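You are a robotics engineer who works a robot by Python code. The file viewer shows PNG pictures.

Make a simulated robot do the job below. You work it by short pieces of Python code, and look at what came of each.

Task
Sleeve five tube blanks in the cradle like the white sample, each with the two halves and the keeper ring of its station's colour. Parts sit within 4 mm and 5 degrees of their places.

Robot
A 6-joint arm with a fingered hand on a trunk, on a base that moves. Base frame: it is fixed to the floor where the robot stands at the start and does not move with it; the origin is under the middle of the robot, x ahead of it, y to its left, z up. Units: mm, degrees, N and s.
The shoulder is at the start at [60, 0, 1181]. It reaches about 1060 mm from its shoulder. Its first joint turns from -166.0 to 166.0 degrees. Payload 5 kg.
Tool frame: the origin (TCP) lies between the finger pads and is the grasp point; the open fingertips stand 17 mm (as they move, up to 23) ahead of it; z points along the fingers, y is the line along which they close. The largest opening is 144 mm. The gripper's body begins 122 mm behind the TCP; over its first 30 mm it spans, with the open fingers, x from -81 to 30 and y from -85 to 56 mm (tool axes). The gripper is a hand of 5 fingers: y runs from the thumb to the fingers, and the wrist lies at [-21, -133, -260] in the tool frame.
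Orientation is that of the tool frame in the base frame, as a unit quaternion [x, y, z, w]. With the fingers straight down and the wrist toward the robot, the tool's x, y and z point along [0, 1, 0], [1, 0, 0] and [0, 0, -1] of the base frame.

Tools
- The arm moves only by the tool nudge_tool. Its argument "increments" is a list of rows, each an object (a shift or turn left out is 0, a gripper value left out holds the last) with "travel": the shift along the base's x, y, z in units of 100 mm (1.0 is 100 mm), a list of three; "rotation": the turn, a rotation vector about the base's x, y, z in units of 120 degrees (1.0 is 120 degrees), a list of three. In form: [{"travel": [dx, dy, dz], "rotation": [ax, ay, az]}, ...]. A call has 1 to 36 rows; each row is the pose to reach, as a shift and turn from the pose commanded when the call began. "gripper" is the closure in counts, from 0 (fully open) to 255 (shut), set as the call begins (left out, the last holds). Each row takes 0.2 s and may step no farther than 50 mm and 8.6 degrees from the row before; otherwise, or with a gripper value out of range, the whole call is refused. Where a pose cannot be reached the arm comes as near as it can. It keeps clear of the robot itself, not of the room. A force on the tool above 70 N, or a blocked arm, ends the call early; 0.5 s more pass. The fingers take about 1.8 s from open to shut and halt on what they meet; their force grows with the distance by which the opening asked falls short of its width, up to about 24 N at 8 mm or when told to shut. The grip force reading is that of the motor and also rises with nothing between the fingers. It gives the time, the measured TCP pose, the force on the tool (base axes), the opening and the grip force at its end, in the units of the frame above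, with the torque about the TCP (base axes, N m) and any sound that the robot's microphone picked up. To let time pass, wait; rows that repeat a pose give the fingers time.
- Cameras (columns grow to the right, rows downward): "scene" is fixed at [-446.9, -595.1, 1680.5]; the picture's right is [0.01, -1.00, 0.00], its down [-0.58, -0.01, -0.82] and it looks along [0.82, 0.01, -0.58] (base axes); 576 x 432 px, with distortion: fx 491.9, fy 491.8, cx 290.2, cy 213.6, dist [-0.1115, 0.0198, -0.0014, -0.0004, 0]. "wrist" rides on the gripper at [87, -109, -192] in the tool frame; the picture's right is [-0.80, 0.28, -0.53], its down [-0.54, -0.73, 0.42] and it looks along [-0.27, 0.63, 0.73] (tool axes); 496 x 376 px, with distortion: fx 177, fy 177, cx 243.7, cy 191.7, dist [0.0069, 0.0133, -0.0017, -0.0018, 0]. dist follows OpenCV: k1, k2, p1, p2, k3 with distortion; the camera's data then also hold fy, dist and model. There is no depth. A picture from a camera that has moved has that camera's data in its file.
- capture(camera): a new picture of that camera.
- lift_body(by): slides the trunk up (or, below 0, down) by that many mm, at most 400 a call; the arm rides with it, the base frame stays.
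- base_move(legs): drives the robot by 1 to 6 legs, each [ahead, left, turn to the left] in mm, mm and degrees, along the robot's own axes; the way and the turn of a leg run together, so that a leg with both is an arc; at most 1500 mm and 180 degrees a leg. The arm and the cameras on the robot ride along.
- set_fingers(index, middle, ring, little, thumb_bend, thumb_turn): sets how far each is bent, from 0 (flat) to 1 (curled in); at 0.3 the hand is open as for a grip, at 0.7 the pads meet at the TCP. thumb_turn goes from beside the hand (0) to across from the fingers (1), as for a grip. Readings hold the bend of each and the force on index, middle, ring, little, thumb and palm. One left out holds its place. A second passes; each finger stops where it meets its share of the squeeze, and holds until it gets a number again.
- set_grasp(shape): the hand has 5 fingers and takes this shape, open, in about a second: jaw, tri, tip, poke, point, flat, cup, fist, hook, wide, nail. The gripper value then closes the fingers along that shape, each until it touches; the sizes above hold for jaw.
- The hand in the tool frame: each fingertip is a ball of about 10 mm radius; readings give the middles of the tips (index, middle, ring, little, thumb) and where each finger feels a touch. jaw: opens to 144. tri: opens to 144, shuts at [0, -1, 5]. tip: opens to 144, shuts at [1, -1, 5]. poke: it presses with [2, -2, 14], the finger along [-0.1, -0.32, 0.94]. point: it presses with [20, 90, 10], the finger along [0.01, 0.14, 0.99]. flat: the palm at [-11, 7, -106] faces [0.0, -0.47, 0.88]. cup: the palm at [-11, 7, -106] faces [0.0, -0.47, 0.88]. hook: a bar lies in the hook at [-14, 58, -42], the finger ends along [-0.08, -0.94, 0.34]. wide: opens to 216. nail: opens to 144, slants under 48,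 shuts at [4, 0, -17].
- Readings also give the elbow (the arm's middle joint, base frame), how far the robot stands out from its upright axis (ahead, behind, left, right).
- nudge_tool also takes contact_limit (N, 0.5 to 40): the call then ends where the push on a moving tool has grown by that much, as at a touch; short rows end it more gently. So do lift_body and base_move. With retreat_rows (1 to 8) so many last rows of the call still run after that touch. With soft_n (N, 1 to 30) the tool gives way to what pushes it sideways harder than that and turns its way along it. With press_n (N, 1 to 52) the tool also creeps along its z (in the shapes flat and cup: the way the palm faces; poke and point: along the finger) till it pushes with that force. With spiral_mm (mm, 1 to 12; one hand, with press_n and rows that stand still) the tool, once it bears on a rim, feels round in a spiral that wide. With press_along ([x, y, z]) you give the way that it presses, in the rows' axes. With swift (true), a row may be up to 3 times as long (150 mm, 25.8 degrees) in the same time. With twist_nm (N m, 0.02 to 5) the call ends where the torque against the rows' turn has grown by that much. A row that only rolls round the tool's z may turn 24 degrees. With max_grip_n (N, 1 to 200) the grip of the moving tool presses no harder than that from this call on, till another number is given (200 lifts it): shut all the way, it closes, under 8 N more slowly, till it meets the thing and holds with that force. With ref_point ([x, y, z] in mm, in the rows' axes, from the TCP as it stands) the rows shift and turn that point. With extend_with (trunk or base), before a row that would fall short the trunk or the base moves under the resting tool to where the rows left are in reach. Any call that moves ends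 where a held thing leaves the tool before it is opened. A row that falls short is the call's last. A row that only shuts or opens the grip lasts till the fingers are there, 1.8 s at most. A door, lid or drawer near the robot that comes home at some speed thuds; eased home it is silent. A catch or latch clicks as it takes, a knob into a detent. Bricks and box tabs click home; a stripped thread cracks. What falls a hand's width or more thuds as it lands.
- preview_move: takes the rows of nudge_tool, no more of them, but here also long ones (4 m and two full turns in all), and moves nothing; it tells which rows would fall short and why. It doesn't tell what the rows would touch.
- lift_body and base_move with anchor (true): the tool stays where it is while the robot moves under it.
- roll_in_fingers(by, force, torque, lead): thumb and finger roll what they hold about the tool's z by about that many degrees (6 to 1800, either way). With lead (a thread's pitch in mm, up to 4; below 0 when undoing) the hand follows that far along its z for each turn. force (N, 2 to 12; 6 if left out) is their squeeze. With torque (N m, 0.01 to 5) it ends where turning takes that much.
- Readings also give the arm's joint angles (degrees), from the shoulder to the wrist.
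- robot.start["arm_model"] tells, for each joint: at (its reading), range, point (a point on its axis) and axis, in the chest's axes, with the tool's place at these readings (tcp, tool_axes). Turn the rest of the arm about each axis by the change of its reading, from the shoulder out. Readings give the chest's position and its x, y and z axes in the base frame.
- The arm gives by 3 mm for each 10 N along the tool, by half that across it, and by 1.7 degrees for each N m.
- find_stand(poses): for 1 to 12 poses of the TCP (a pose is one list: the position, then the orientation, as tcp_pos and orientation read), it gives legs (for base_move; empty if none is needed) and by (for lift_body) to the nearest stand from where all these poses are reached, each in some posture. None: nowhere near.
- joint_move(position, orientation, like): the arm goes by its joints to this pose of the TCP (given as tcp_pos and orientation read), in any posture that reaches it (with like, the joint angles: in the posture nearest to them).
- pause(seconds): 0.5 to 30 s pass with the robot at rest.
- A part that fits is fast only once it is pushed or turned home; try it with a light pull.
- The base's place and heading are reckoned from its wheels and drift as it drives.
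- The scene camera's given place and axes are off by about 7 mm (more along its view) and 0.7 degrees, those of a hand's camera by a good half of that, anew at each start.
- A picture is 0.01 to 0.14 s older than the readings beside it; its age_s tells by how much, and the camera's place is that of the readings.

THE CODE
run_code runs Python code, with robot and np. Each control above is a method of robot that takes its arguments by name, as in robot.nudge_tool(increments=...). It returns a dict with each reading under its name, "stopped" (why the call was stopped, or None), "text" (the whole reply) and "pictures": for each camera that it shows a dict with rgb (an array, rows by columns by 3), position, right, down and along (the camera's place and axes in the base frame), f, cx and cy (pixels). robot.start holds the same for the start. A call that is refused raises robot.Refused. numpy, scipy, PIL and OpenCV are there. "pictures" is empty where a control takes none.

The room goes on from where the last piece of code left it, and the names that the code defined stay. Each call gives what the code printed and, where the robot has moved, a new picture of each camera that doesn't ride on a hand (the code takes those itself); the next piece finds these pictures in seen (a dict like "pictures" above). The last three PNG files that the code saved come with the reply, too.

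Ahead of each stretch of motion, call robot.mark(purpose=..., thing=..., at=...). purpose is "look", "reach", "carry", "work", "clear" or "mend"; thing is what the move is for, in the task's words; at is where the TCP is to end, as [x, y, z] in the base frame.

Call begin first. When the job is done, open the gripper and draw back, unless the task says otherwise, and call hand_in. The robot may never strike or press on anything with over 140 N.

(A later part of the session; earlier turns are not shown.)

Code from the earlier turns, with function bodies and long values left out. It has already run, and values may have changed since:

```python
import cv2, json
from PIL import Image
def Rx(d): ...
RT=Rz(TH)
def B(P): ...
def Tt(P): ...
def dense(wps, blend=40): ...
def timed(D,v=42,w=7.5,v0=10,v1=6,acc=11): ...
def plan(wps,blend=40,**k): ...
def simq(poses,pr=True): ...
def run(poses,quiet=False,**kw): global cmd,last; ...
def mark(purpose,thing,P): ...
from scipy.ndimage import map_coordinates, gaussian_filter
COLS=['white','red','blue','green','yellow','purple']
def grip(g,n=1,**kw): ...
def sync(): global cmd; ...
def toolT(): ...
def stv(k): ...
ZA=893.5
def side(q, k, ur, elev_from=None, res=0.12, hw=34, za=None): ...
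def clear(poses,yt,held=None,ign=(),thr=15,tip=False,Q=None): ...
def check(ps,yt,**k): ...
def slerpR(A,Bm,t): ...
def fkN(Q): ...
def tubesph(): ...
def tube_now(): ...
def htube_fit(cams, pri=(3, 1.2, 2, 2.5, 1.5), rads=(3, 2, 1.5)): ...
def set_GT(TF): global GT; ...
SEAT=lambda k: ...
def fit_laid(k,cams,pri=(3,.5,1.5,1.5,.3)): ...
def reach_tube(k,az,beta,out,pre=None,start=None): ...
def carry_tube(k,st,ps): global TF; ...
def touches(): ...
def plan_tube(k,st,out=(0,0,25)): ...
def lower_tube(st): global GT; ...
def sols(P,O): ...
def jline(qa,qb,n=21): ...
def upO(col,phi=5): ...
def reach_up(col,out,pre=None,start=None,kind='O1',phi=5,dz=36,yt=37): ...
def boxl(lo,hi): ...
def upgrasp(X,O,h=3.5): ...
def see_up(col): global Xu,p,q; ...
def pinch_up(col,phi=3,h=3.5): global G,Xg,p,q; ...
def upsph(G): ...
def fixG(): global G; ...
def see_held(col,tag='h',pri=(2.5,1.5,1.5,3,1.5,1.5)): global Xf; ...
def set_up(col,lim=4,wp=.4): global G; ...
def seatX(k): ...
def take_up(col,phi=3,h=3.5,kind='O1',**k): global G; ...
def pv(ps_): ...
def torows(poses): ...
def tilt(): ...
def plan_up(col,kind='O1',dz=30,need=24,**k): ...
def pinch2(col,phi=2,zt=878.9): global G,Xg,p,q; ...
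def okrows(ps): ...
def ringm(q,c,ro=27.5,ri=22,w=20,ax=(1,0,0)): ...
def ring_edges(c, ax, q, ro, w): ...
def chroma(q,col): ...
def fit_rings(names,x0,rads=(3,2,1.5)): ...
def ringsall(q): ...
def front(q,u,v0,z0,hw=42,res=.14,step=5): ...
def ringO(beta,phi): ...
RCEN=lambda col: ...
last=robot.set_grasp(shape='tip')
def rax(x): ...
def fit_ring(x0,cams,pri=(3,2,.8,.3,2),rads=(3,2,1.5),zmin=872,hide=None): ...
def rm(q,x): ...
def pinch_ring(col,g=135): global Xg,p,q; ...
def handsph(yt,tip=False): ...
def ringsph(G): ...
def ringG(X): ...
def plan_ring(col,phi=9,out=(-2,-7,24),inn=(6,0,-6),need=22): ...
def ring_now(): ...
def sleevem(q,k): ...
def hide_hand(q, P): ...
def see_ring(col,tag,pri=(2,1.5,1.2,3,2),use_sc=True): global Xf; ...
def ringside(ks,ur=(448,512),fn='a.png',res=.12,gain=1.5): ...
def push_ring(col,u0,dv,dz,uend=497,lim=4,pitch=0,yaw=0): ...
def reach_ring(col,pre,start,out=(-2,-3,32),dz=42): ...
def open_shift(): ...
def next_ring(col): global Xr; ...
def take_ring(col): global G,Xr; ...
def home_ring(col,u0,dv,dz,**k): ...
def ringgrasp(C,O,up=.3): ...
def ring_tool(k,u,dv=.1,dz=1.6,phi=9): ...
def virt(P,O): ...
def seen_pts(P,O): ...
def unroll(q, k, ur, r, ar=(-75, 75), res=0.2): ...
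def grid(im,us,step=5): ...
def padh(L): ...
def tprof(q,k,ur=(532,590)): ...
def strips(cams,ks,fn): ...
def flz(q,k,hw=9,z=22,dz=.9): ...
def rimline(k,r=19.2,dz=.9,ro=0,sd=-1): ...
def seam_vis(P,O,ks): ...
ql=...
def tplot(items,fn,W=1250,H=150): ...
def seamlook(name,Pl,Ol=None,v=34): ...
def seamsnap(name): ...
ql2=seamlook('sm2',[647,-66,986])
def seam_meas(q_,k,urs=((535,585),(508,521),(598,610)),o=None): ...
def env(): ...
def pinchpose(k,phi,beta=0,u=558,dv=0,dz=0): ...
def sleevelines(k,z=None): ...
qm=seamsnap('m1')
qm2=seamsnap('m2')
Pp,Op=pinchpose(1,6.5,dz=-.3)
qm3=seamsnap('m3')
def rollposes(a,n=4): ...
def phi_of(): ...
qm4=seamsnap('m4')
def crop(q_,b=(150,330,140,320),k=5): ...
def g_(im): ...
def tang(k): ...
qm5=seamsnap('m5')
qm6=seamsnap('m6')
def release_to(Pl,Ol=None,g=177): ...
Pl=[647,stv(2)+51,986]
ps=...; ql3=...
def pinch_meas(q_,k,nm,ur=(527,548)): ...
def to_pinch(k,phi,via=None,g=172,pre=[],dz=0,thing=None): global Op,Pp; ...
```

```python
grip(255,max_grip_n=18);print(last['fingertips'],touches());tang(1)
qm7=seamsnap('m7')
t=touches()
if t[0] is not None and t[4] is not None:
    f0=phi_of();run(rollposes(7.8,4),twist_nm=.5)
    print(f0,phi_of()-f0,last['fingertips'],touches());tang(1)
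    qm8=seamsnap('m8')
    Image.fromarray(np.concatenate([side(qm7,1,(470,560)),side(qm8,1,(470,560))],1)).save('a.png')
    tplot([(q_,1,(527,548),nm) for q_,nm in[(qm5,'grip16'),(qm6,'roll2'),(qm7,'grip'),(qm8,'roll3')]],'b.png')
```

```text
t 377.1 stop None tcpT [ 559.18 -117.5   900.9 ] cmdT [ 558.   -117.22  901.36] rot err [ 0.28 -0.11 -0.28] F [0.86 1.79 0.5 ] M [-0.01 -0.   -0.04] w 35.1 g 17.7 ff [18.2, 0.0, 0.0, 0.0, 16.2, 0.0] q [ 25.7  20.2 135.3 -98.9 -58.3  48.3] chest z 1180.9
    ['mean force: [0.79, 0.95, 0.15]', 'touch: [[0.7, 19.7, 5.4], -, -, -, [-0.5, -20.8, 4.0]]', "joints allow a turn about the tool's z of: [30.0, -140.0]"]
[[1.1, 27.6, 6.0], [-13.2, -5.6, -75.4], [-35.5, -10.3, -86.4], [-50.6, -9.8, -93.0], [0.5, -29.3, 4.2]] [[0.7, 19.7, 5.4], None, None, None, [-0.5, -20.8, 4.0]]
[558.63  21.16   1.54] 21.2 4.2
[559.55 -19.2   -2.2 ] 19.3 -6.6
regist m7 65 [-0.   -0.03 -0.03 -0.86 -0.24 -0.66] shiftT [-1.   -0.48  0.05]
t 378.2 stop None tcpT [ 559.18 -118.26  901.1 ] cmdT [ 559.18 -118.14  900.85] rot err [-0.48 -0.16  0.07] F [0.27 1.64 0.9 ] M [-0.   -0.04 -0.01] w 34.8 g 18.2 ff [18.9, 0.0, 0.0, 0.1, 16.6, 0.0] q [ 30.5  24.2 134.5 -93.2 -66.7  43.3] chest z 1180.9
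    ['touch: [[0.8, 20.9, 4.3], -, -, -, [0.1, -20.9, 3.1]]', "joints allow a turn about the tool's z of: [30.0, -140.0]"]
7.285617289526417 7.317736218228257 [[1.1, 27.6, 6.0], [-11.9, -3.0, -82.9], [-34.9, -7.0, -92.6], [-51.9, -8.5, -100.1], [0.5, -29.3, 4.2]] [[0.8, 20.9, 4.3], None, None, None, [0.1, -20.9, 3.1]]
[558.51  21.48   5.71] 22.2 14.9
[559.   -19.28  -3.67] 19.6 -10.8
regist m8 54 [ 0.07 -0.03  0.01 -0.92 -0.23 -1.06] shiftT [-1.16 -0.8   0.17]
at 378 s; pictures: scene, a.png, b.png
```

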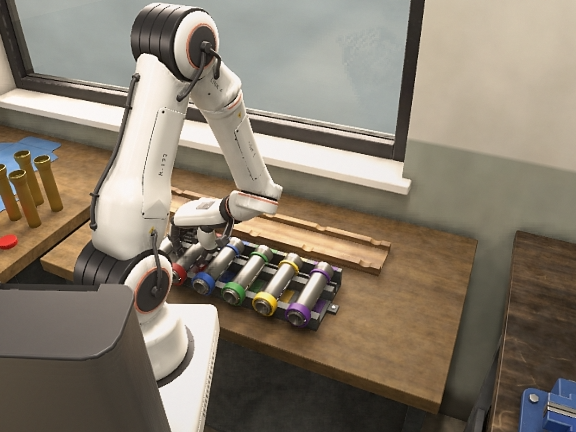

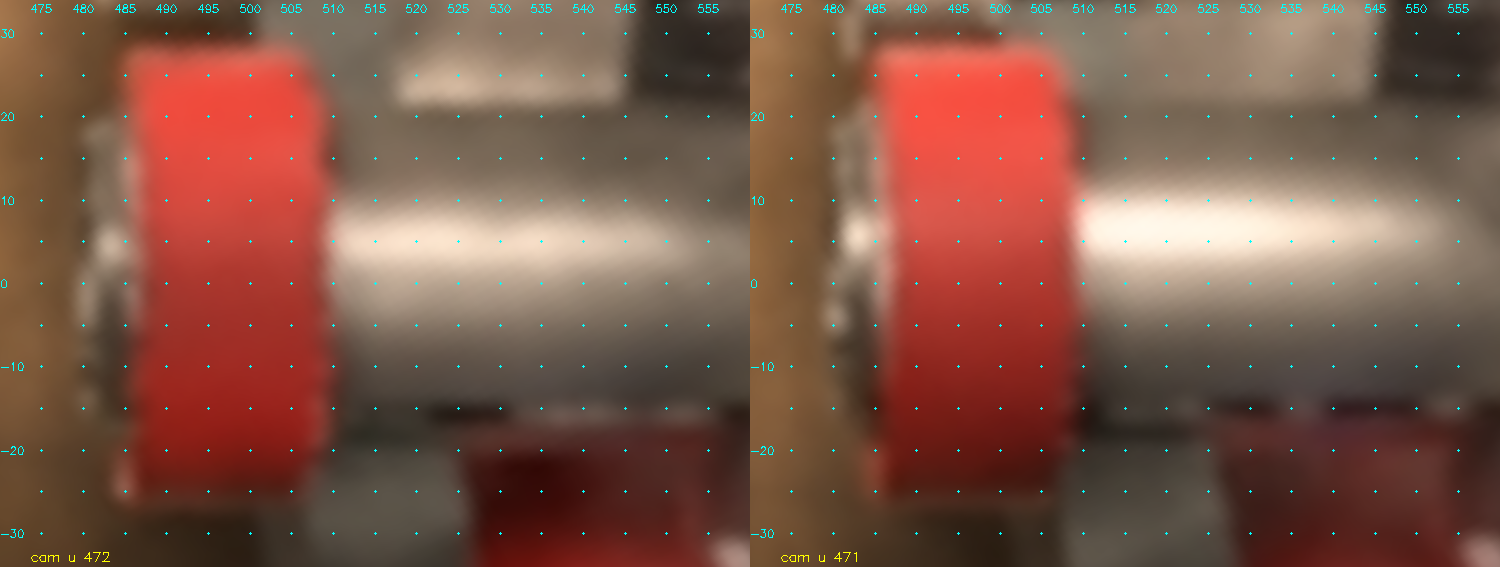

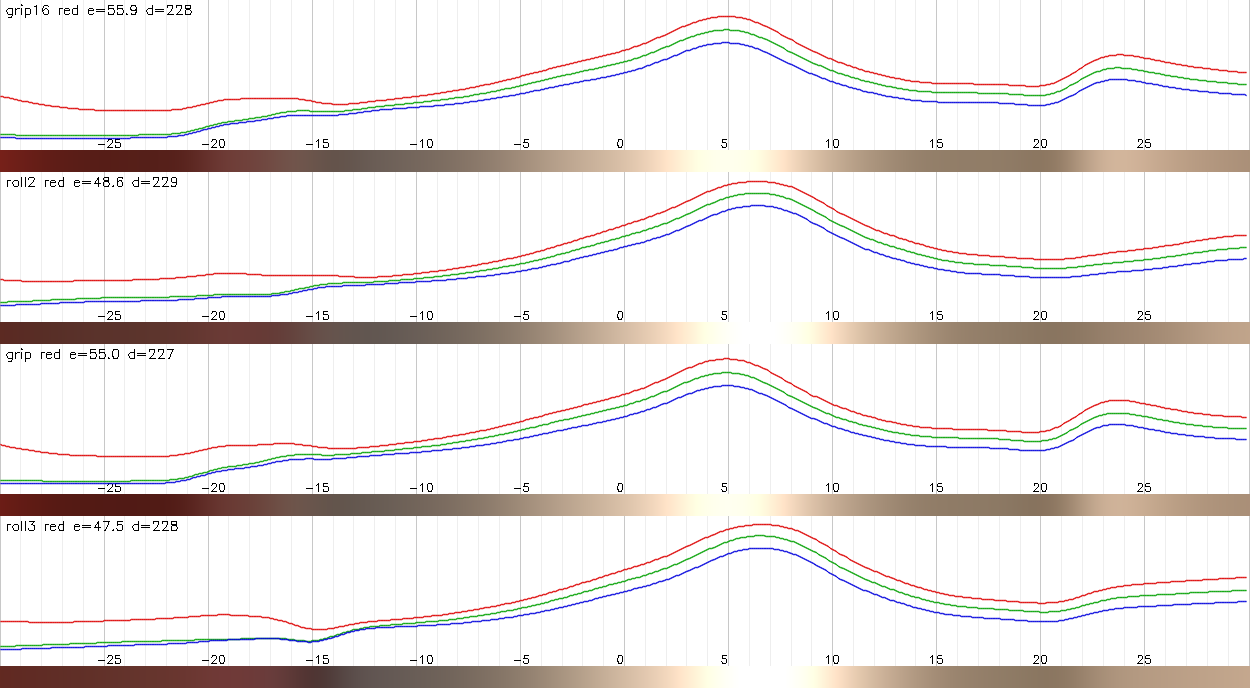

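```python
Pg,Og=pinchpose(3,7)
P_,R_=toolT()
mark('clear','red sleeve',P_+[0,-5,45])
grip(176);print(last['fingertips'],touches())
P_,R_=toolT()
assert all(t is None for t in touches())
via=[(P_+[0,-4,56],R_,24),(Pg+[0,-1,60],Og,24)]
sync();ps=plan(via+[(Pg+[0,-1,32],Og)],v=34,w=6.5);print([Tt(x[0]).round(0) for x in ps]);check(ps,34,thr=14,tip=True)
```

```text
t 379.5 stop None tcpT [ 559.22 -117.59  901.  ] cmdT [ 559.18 -118.14  900.85] rot err [-0.6  -0.15 -0.15] F [0.15 4.96 2.1 ] M [-0.13  0.02 -0.02] w 43.6 g 0.0 ff [0.0, 0.0, 0.0, 0.0, 5.2, 0.0] q [ 30.3  24.2 134.5 -93.3 -66.5  43.5] chest z 1180.9
    ['mean force: [0.55, 1.6, 1.44]', 'touch: [-, -, -, -, [0.9, -58.0, -21.5]]', "joints allow a turn about the tool's z of: [30.0, -140.0]"]
[[0.9, 31.5, 5.4], [-11.9, -3.0, -82.9], [-34.9, -7.0, -92.6], [-51.9, -8.5, -100.1], [0.1, -31.8, 3.1]] [None, None, None, None, [0.9, -58.0, -21.5]]
Traceback (most recent call last):
  File "code191", line 6, in <module>
    assert all(t is None for t in touches())
           ~~~^^^^^^^^^^^^^^^^^^^^^^^^^^^^^^
AssertionError
at 380 s; pictures: scene
```

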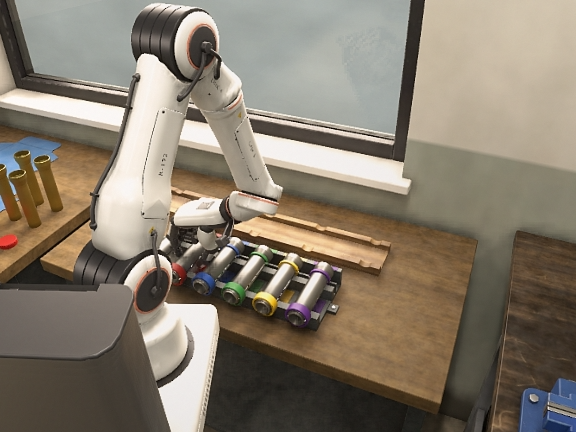

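```python
sync();P_,R_=toolT()
R1=Rx(-1.2)@R_;R2=Rx(-2.5)@R_
P1=P_+[0,1.3,1.5];P2=P_+[0,1.2,6]
pre=[(B(P1),RT@R1),(B(P2),RT@R2)]
Pa=Pg+[0,-1,32]
ps=pre+timed(dense([(B(P2),RT@R2),(B(P_+[0,-4,58]),RT@R2,24),(B(Pg+[0,-1,60]),RT@Og,24),(B(Pa),RT@Og)],40),v=34,w=6.5,v0=12,v1=6)
print([Tt(x[0]).round(0) for x in ps]);check(ps,33.5,thr=14,tip=True);assert okrows(ps)
mark('mend','green sleeve halves: roll them level like the sample',Pg)
run(ps);print(last['fingertips'],touches())
qg=seamsnap('g1')
Image.fromarray(cv2.resize(qg['rgb'],None,fx=2.4,fy=2.4,interpolation=cv2.INTER_CUBIC)).save('a.png')
```

```text
[array([ 559., -116.,  902.]), array([ 559., -116.,  907.]), array([ 559., -118.,  919.]), array([ 559., -120.,  939.]), array([ 559., -139.,  959.]), array([ 559., -170.,  960.]), array([ 559., -201.,  960.]), array([ 558., -232.,  961.]), array([ 558., -258.,  961.]), array([ 558., -275.,  953.]), array([ 558., -279.,  940.]), array([ 558., -279.,  933.])]
rows 12 ok True min [  29.   13.  129. -115.  -77.   44.] max [ 49.  23. 135. -94. -64.  57.] maxstep [4. 3. 2. 3. 3. 4.]
   {('index', 'sleeve1'): (6.0, 0), ('index', 'tube1'): (10.2, 0), ('index', 'sleeve0'): (11.0, 0), ('thumb', 'sleeve1'): (-1.1, 1), ('thumb', 'tube1'): (2.1, 1), ('thumb', 'sleeve2'): (7.6, 0), ('thumb', 'tube2'): (12.6, 0), ('thumb', 'sleeve3'): (10.6, 11)}
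every row is in reach 12
t 382.6 stop None tcpT [ 558.   -281.11  932.7 ] cmdT [ 558.   -279.25  933.36] rot err [0.17 0.41 0.45] F [-0.18 -0.08  0.8 ] M [-0.03  0.05 -0.01] w 45.0 g 0.0 ff [0.1, 0.0, 0.0, 0.0, 0.0, 0.0] q [  49.4   19.7  128.2 -114.8  -75.4   53.6] chest z 1180.8
    ["joints allow a turn about the tool's z of: [40.0, -120.0]"]
[[0.9, 32.6, 5.8], [-12.0, -5.3, -66.9], [-35.1, -10.0, -79.3], [-52.2, -11.7, -88.3], [0.4, -33.8, 4.3]] [None, None, None, None, None]
regist g1 87 [ 0.27  0.03 -0.01  0.42  0.32 -0.51] shiftT [ 0.36 -0.49  0.41]
at 386 s; pictures: scene, a.png
```

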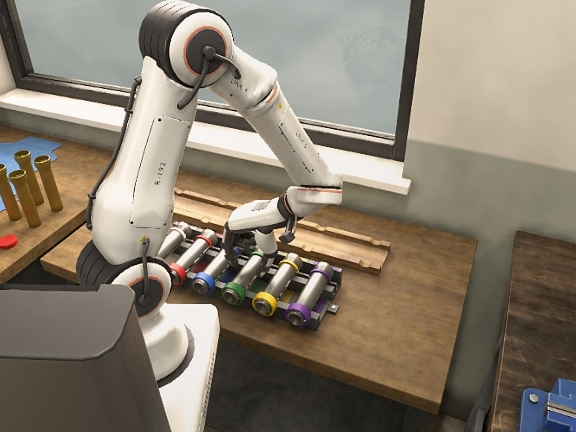

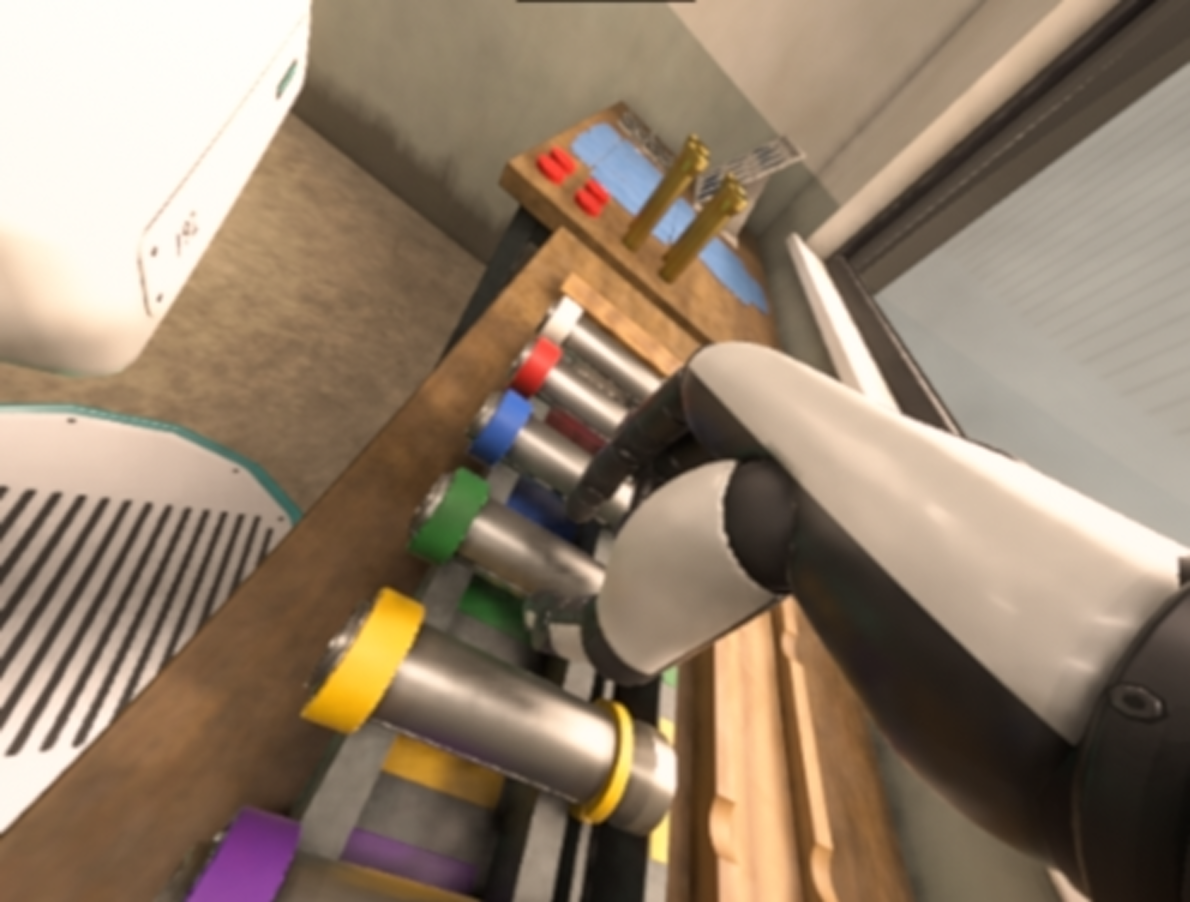

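```python
Pp,Op=pinchpose(3,6)
sync();run(plan([(Pp+[0,1.0,0],Op)],v=5,w=6,v0=5,v1=4),contact_limit=3,gripper=170)
print(last['fingertips'],touches(),toolT()[0]-Pp,phi_of())
```

```text
t 390.4 stop None tcpT [ 557.9  -277.34  901.1 ] cmdT [ 558.   -277.16  901.36] rot err [ 0.43  0.06 -0.27] F [-0.28 -0.12  0.6 ] M [ 0.    0.02 -0.02] w 50.0 g 0.0 ff [0.0, 0.1, 0.1, 0.0, 0.0, 0.0] q [  48.4   23.4  129.  -114.3  -69.7   48.7] chest z 1180.8
    ["joints allow a turn about the tool's z of: [40.0, -110.0]"]
[[-0.2, 34.5, 4.8], [-12.1, -4.4, -68.1], [-35.1, -10.0, -79.3], [-52.2, -11.7, -88.3], [-0.5, -35.0, 4.0]] [None, None, None, None, None] [-0.1   0.82 -0.26] 6.431562524379637
at 390 s; pictures: scene
```

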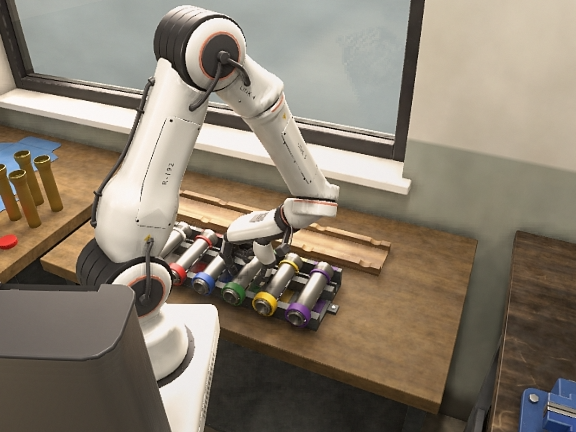

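```python
grip(255,max_grip_n=18);print(last['fingertips'],touches());tang(3)
qg2=seamsnap('g2')
t=touches()
if t[0] is not None and t[4] is not None:
    f0=phi_of();run(rollposes(7.6,4),twist_nm=.5)
    print(f0,phi_of()-f0,last['fingertips'],touches());tang(3)
    qg3=seamsnap('g3')
    Image.fromarray(np.concatenate([side(qg2,3,(470,560)),side(qg3,3,(470,560))],1)).save('a.png')
    tplot([(q_,3,(527,548),nm) for q_,nm in[(qg2,'grip'),(qg3,'roll')]]+[(q_,4,(535,585),nm) for q_,nm in[(qg2,'grip'),(qg3,'roll')]]+[(q_,2,(535,585),nm) for q_,nm in[(qm7,'grip'),(qm8,'roll')]],'b.png')
```

```text
t 391.9 stop None tcpT [ 558.15 -277.67  901.6 ] cmdT [ 558.   -277.16  901.36] rot err [ 0.34 -0.08 -0.17] F [-0.1  -0.26  0.2 ] M [ 0.01 -0.01 -0.01] w 36.9 g 17.6 ff [15.6, 0.0, 0.0, 0.0, 16.2, 0.0] q [  48.5   23.3  129.  -114.4  -69.7   48.7] chest z 1180.9
    ['mean force: [0.0, -0.19, 0.02]', 'touch: [[0.4, 20.2, 4.7], -, -, -, [-0.2, -20.9, 4.1]]', "joints allow a turn about the tool's z of: [40.0, -110.0]"]
[[0.8, 26.9, 4.5], [-11.5, -5.7, -76.1], [-35.3, -9.8, -86.8], [-50.6, -9.9, -93.6], [0.7, -28.6, 4.3]] [[0.4, 20.2, 4.7], None, None, None, [-0.2, -20.9, 4.1]]
[557.86  21.38   2.66] 21.5 7.1
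[558.26 -19.54  -1.28] 19.6 -3.8
regist g2 92 [ 0.14 -0.11 -0.26  0.16  0.48 -0.7 ] shiftT [ 0.18 -0.78  0.31]
t 393.3 stop None tcpT [ 557.57 -278.35  901.8 ] cmdT [ 558.15 -278.25  901.54] rot err [-0.18 -0.11 -0.01] F [-0.88 -1.25  0.6 ] M [ 0.04  0.07 -0.02] w 36.8 g 18.0 ff [16.3, 0.0, 0.1, 0.0, 16.7, 0.1] q [  52.4   27.9  126.2 -109.7  -77.9   46.4] chest z 1180.6
    ['touch: [[0.3, 20.2, 4.7], -, -, -, [-0.2, -20.8, 3.7]]', "joints allow a turn about the tool's z of: [50.0, -120.0]"]
6.344207437819885 7.419681341532143 [[0.8, 26.9, 4.5], [-11.9, -2.4, -83.5], [-35.4, -7.2, -93.0], [-52.6, -6.5, -99.8], [0.7, -28.6, 4.3]] [[0.3, 20.2, 4.7], None, None, None, [-0.2, -20.8, 3.7]]
[557.39  20.84   5.54] 21.6 14.9
[557.69 -19.22  -3.24] 19.5 -9.6
regist g3 64 [ 0.02  0.    0.03 -1.72  0.13  0.04] shiftT [-1.27 -0.28 -1.13]
at 393 s; pictures: scene, a.png, b.png
```

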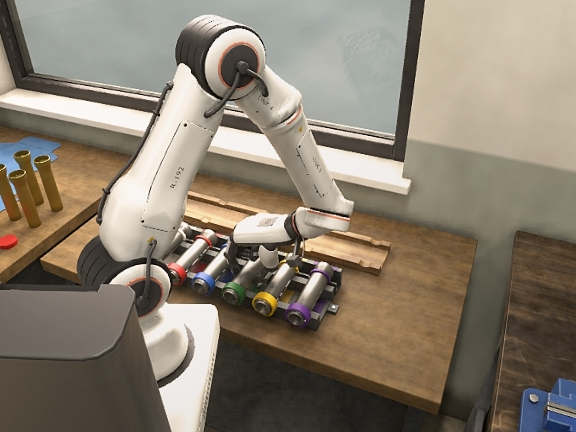

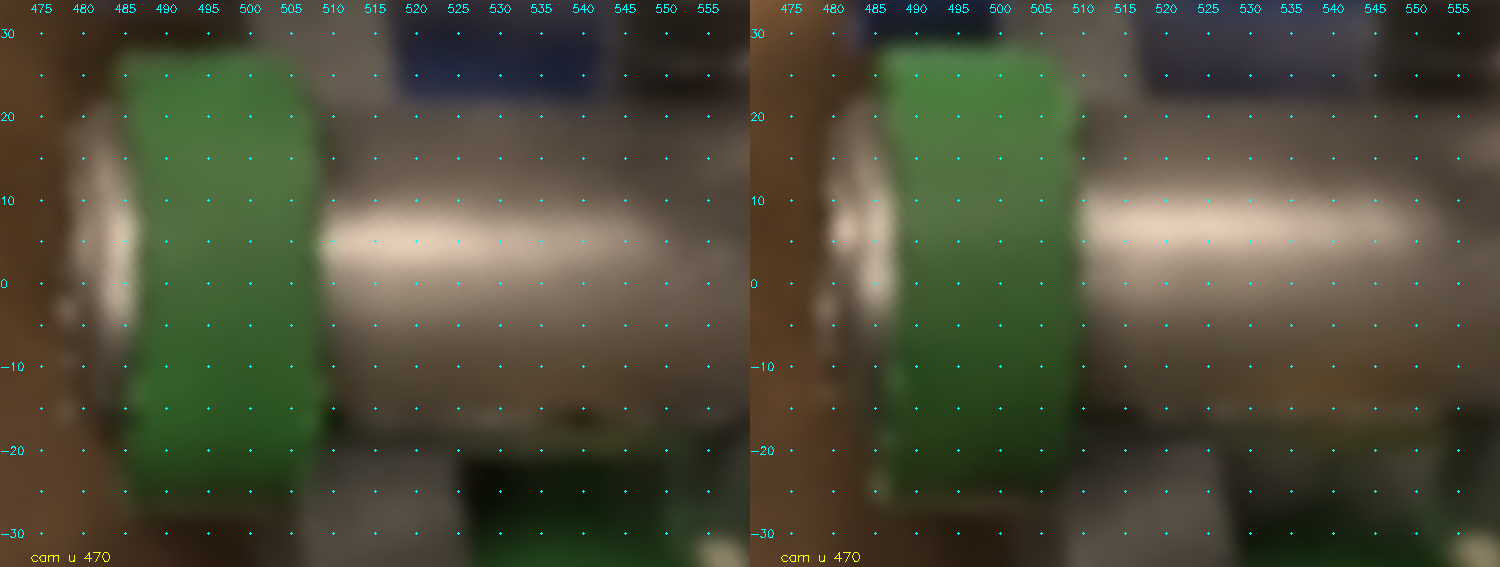

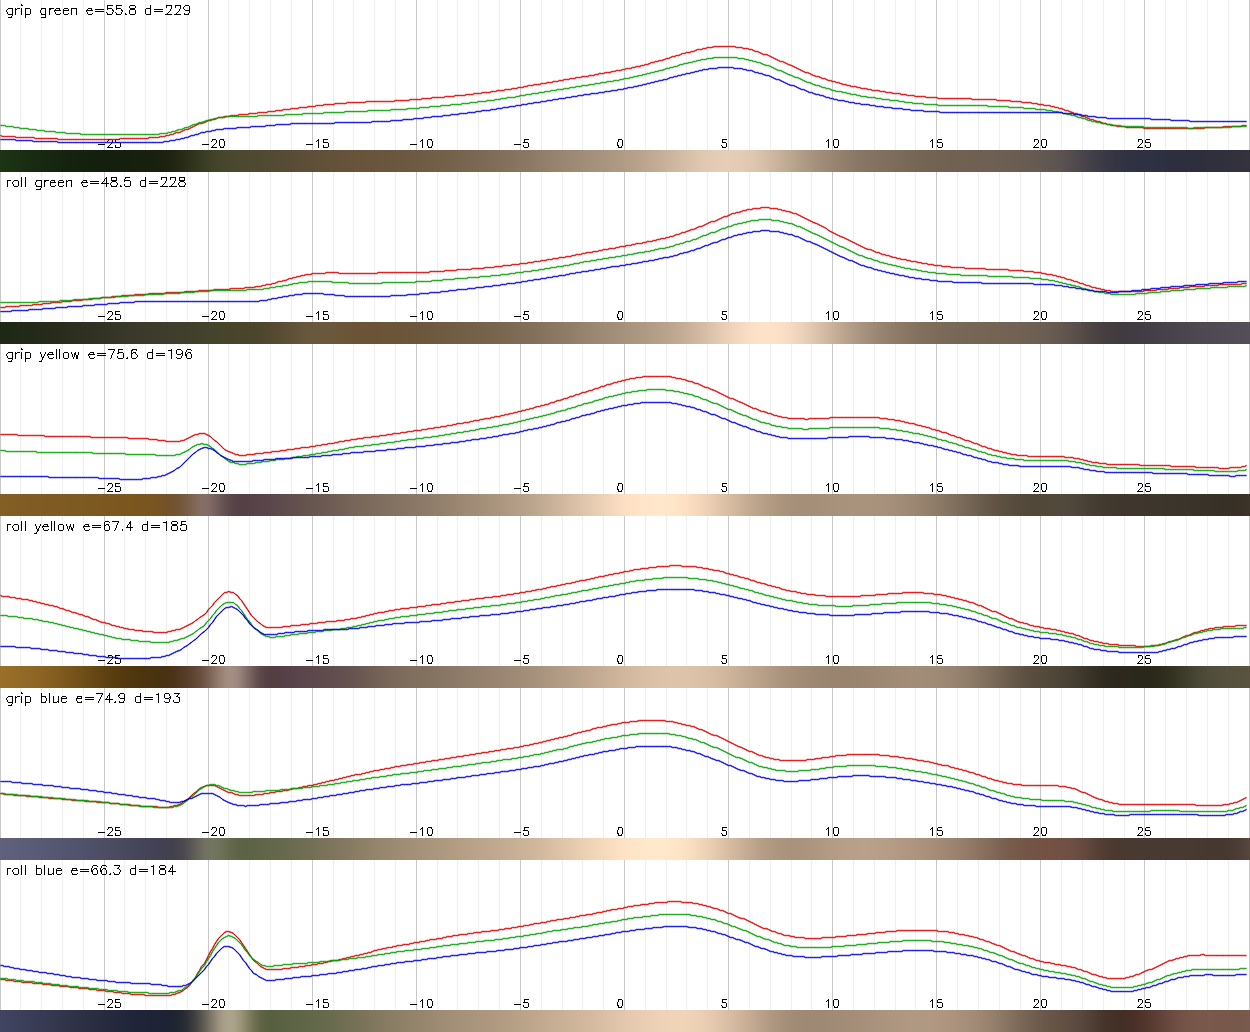

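```python
Pl=[647,stv(3)+51,986]
mark('clear','green sleeve',Pl)
grip(181);print(last['fingertips'],touches())
if all(t is None for t in touches()):
    sync();P_,R_=toolT()
    ps=plan([(P_+[0,-5,42],R_,14),(np.array(Pl,float),ringO(-2,42))],v=32,w=6.5,v0=6)
    check(ps[1:],32,thr=8,tip=True);assert okrows(ps)
    run(ps)
    ql4=seamsnap('l4')
    for k in(3,2,1,0):
        try: seam_meas(ql4,k)
        except Exception as e: print(k,e)
    Image.fromarray(cv2.resize(ql4['rgb'],None,fx=2.4,fy=2.4,interpolation=cv2.INTER_CUBIC)).save('a.png')
    tplot([(ql4,3,(535,585),'now'),(ql3,2,(535,585),'ref'),(ql4,2,(535,585),'now'),(ql2,0,(535,585),'sample'),(ql4,1,(535,585),'now'),(ql3,0,(535,585),'sample')],'b.png')
```

```text
t 394.0 stop None tcpT [ 557.81 -278.14  901.7 ] cmdT [ 558.15 -278.25  901.54] rot err [-0.05 -0.2  -0.02] F [-0.2  -1.06  0.5 ] M [-0.01 -0.    0.01] w 39.5 g 0.0 ff [0.5, 0.1, 0.0, 0.0, 0.7, 0.0] q [  52.4   27.9  126.2 -109.6  -77.9   46.4] chest z 1180.6
    ['mean force: [-0.68, -0.15, 0.57]', 'touch: [[0.9, 19.8, 5.4], -, -, -, [-1.0, -20.9, 5.4]]', "joints allow a turn about the tool's z of: [50.0, -120.0]"]
[[0.6, 29.8, 5.4], [-11.9, -2.4, -83.5], [-35.4, -7.2, -93.0], [-52.6, -6.5, -99.8], [0.2, -32.1, 4.1]] [[0.9, 19.8, 5.4], None, None, None, [-1.0, -20.9, 5.4]]
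at 394 s; pictures: scene
```

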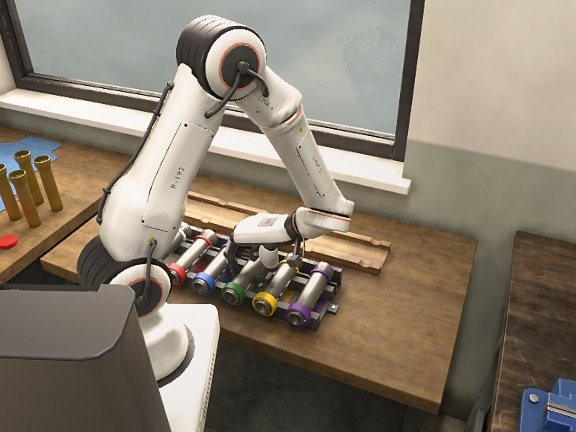

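```python
sync();P_,R_=toolT()
ps=plan([(P_-R_[:,2]*43,R_,14),(np.array(Pl,float),ringO(-2,42))],v=32,w=6.5,v0=6)
check(ps,31,thr=8,tip=True);assert okrows(ps)
run(ps)
ql4=seamsnap('l4')
for k in(3,2,1,0):
    try: seam_meas(ql4,k)
    except Exception as e: print(k,e)
Image.fromarray(cv2.resize(ql4['rgb'],None,fx=2.4,fy=2.4,interpolation=cv2.INTER_CUBIC)).save('a.png')
tplot([(ql4,3,(535,585),'now'),(ql3,2,(535,585),'ref'),(ql4,2,(535,585),'now'),(ql2,0,(535,585),'sample'),(ql4,1,(535,585),'now'),(ql3,0,(535,585),'sample')],'b.png')
```

```text
rows 9 ok True min [  51.   24.  109. -110. -114.   48.] max [ 54.  40. 126. -80. -79.  63.] maxstep [1. 4. 4. 6. 6. 3.]
   {('index', 'sleeve3'): (2.1, 0), ('index', 'tube3'): (7.0, 0), ('thumb', 'sleeve3'): (-0.6, 0), ('thumb', 'tube3'): (2.8, 0)}
every row is in reach 9
t 396.6 stop None tcpT [ 646.46 -227.12  985.3 ] cmdT [ 647.   -227.46  986.  ] rot err [-0.36  0.16  0.28] F [-0.17 -0.62 -0.4 ] M [ 0.07  0.02 -0.02] w 41.5 g 0.0 ff [0.1, 0.0, 0.1, 0.1, 0.1, 0.1] q [  50.9   40.3  109.   -80.8 -113.5   63.3] chest z 1180.6
    ["joints allow a turn about the tool's z of: [120.0, -210.0]"]
regist l4 125 [ 0.15 -0.01  0.02 -0.42  1.44 -0.93] shiftT [ 0.19 -1.21 -1.27]
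green  e45.8 top 23.1 bot -19.1 o 2.00  [upper edge,dip,rim,lower edge] [[23.8, 17.0, 5.9, -3.4], [1.5, -2.9, -7.4, -22.5], [5.2, -2.9, -7.4, -22.5]]
blue   e34.3 top 23.6 bot -19.1 o 2.25  [upper edge,dip,rim,lower edge] [[6.0, 2.3, -6.6, -7.0], [6.0, 2.3, -5.9, -15.2], [6.5, 3.2, -4.5, -4.9]]
red    e27.0 top 24.9 bot -21.5 o 1.70  [upper edge,dip,rim,lower edge] [[16.7, 11.4, 3.1, 2.8], [16.7, 11.7, 2.8, 2.5], [16.7, 11.7, 2.8, 2.5]]
white  e22.2 top 23.5 bot -18.4 o 2.55  [upper edge,dip,rim,lower edge] [[10.3, 3.8, -6.2, -6.5], [8.4, 3.5, -6.5, -6.9], [8.4, 2.7, -7.5, -8.1]]
at 397 s; pictures: scene, a.png, b.png
```

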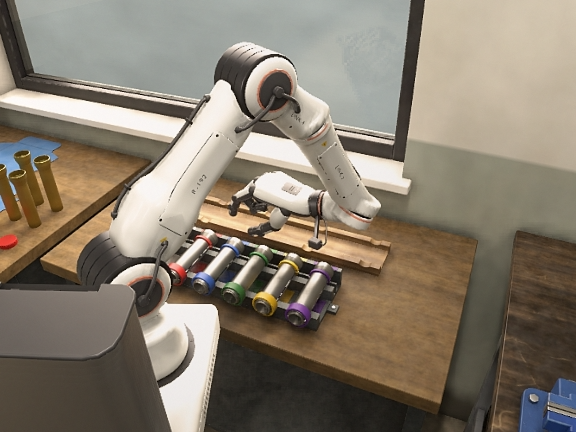

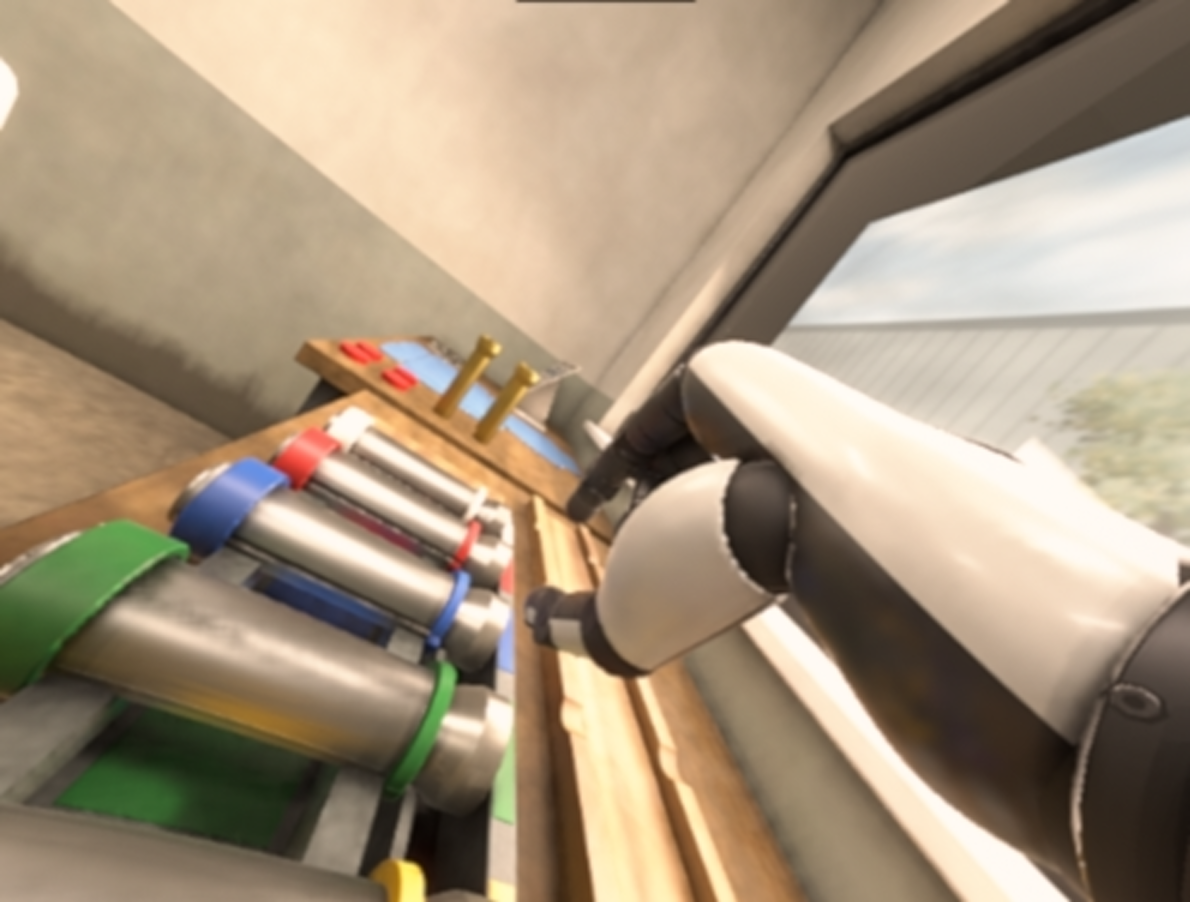

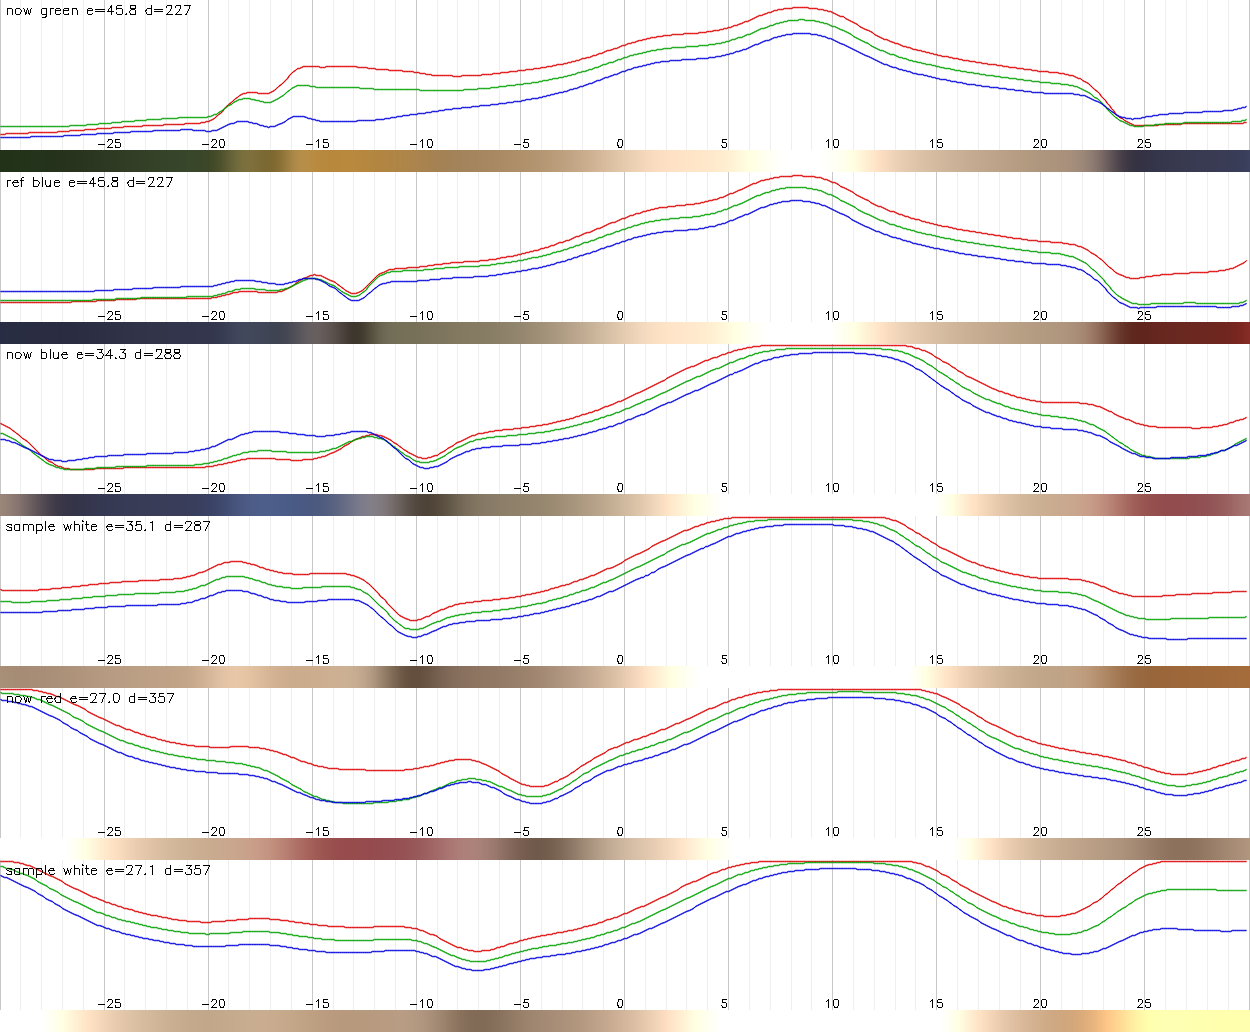

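```python
def gs(im,g=1.4): return (255*(im/255.)**(1/g)).astype(np.uint8)
A=[side(ql,3,(478,660),res=.14),side(ql4,3,(478,660),res=.14),side(ql3,2,(478,660),res=.14)]
Image.fromarray(gs(np.concatenate(A,0))).save('a.png')
A=[side(ql2,1,(478,660),res=.14),side(ql3,1,(478,660),res=.14),side(ql4,1,(478,660),res=.14)]
Image.fromarray(gs(np.concatenate(A,0))).save('b.png')
```

```text
at 397 s; pictures: a.png, b.png
```

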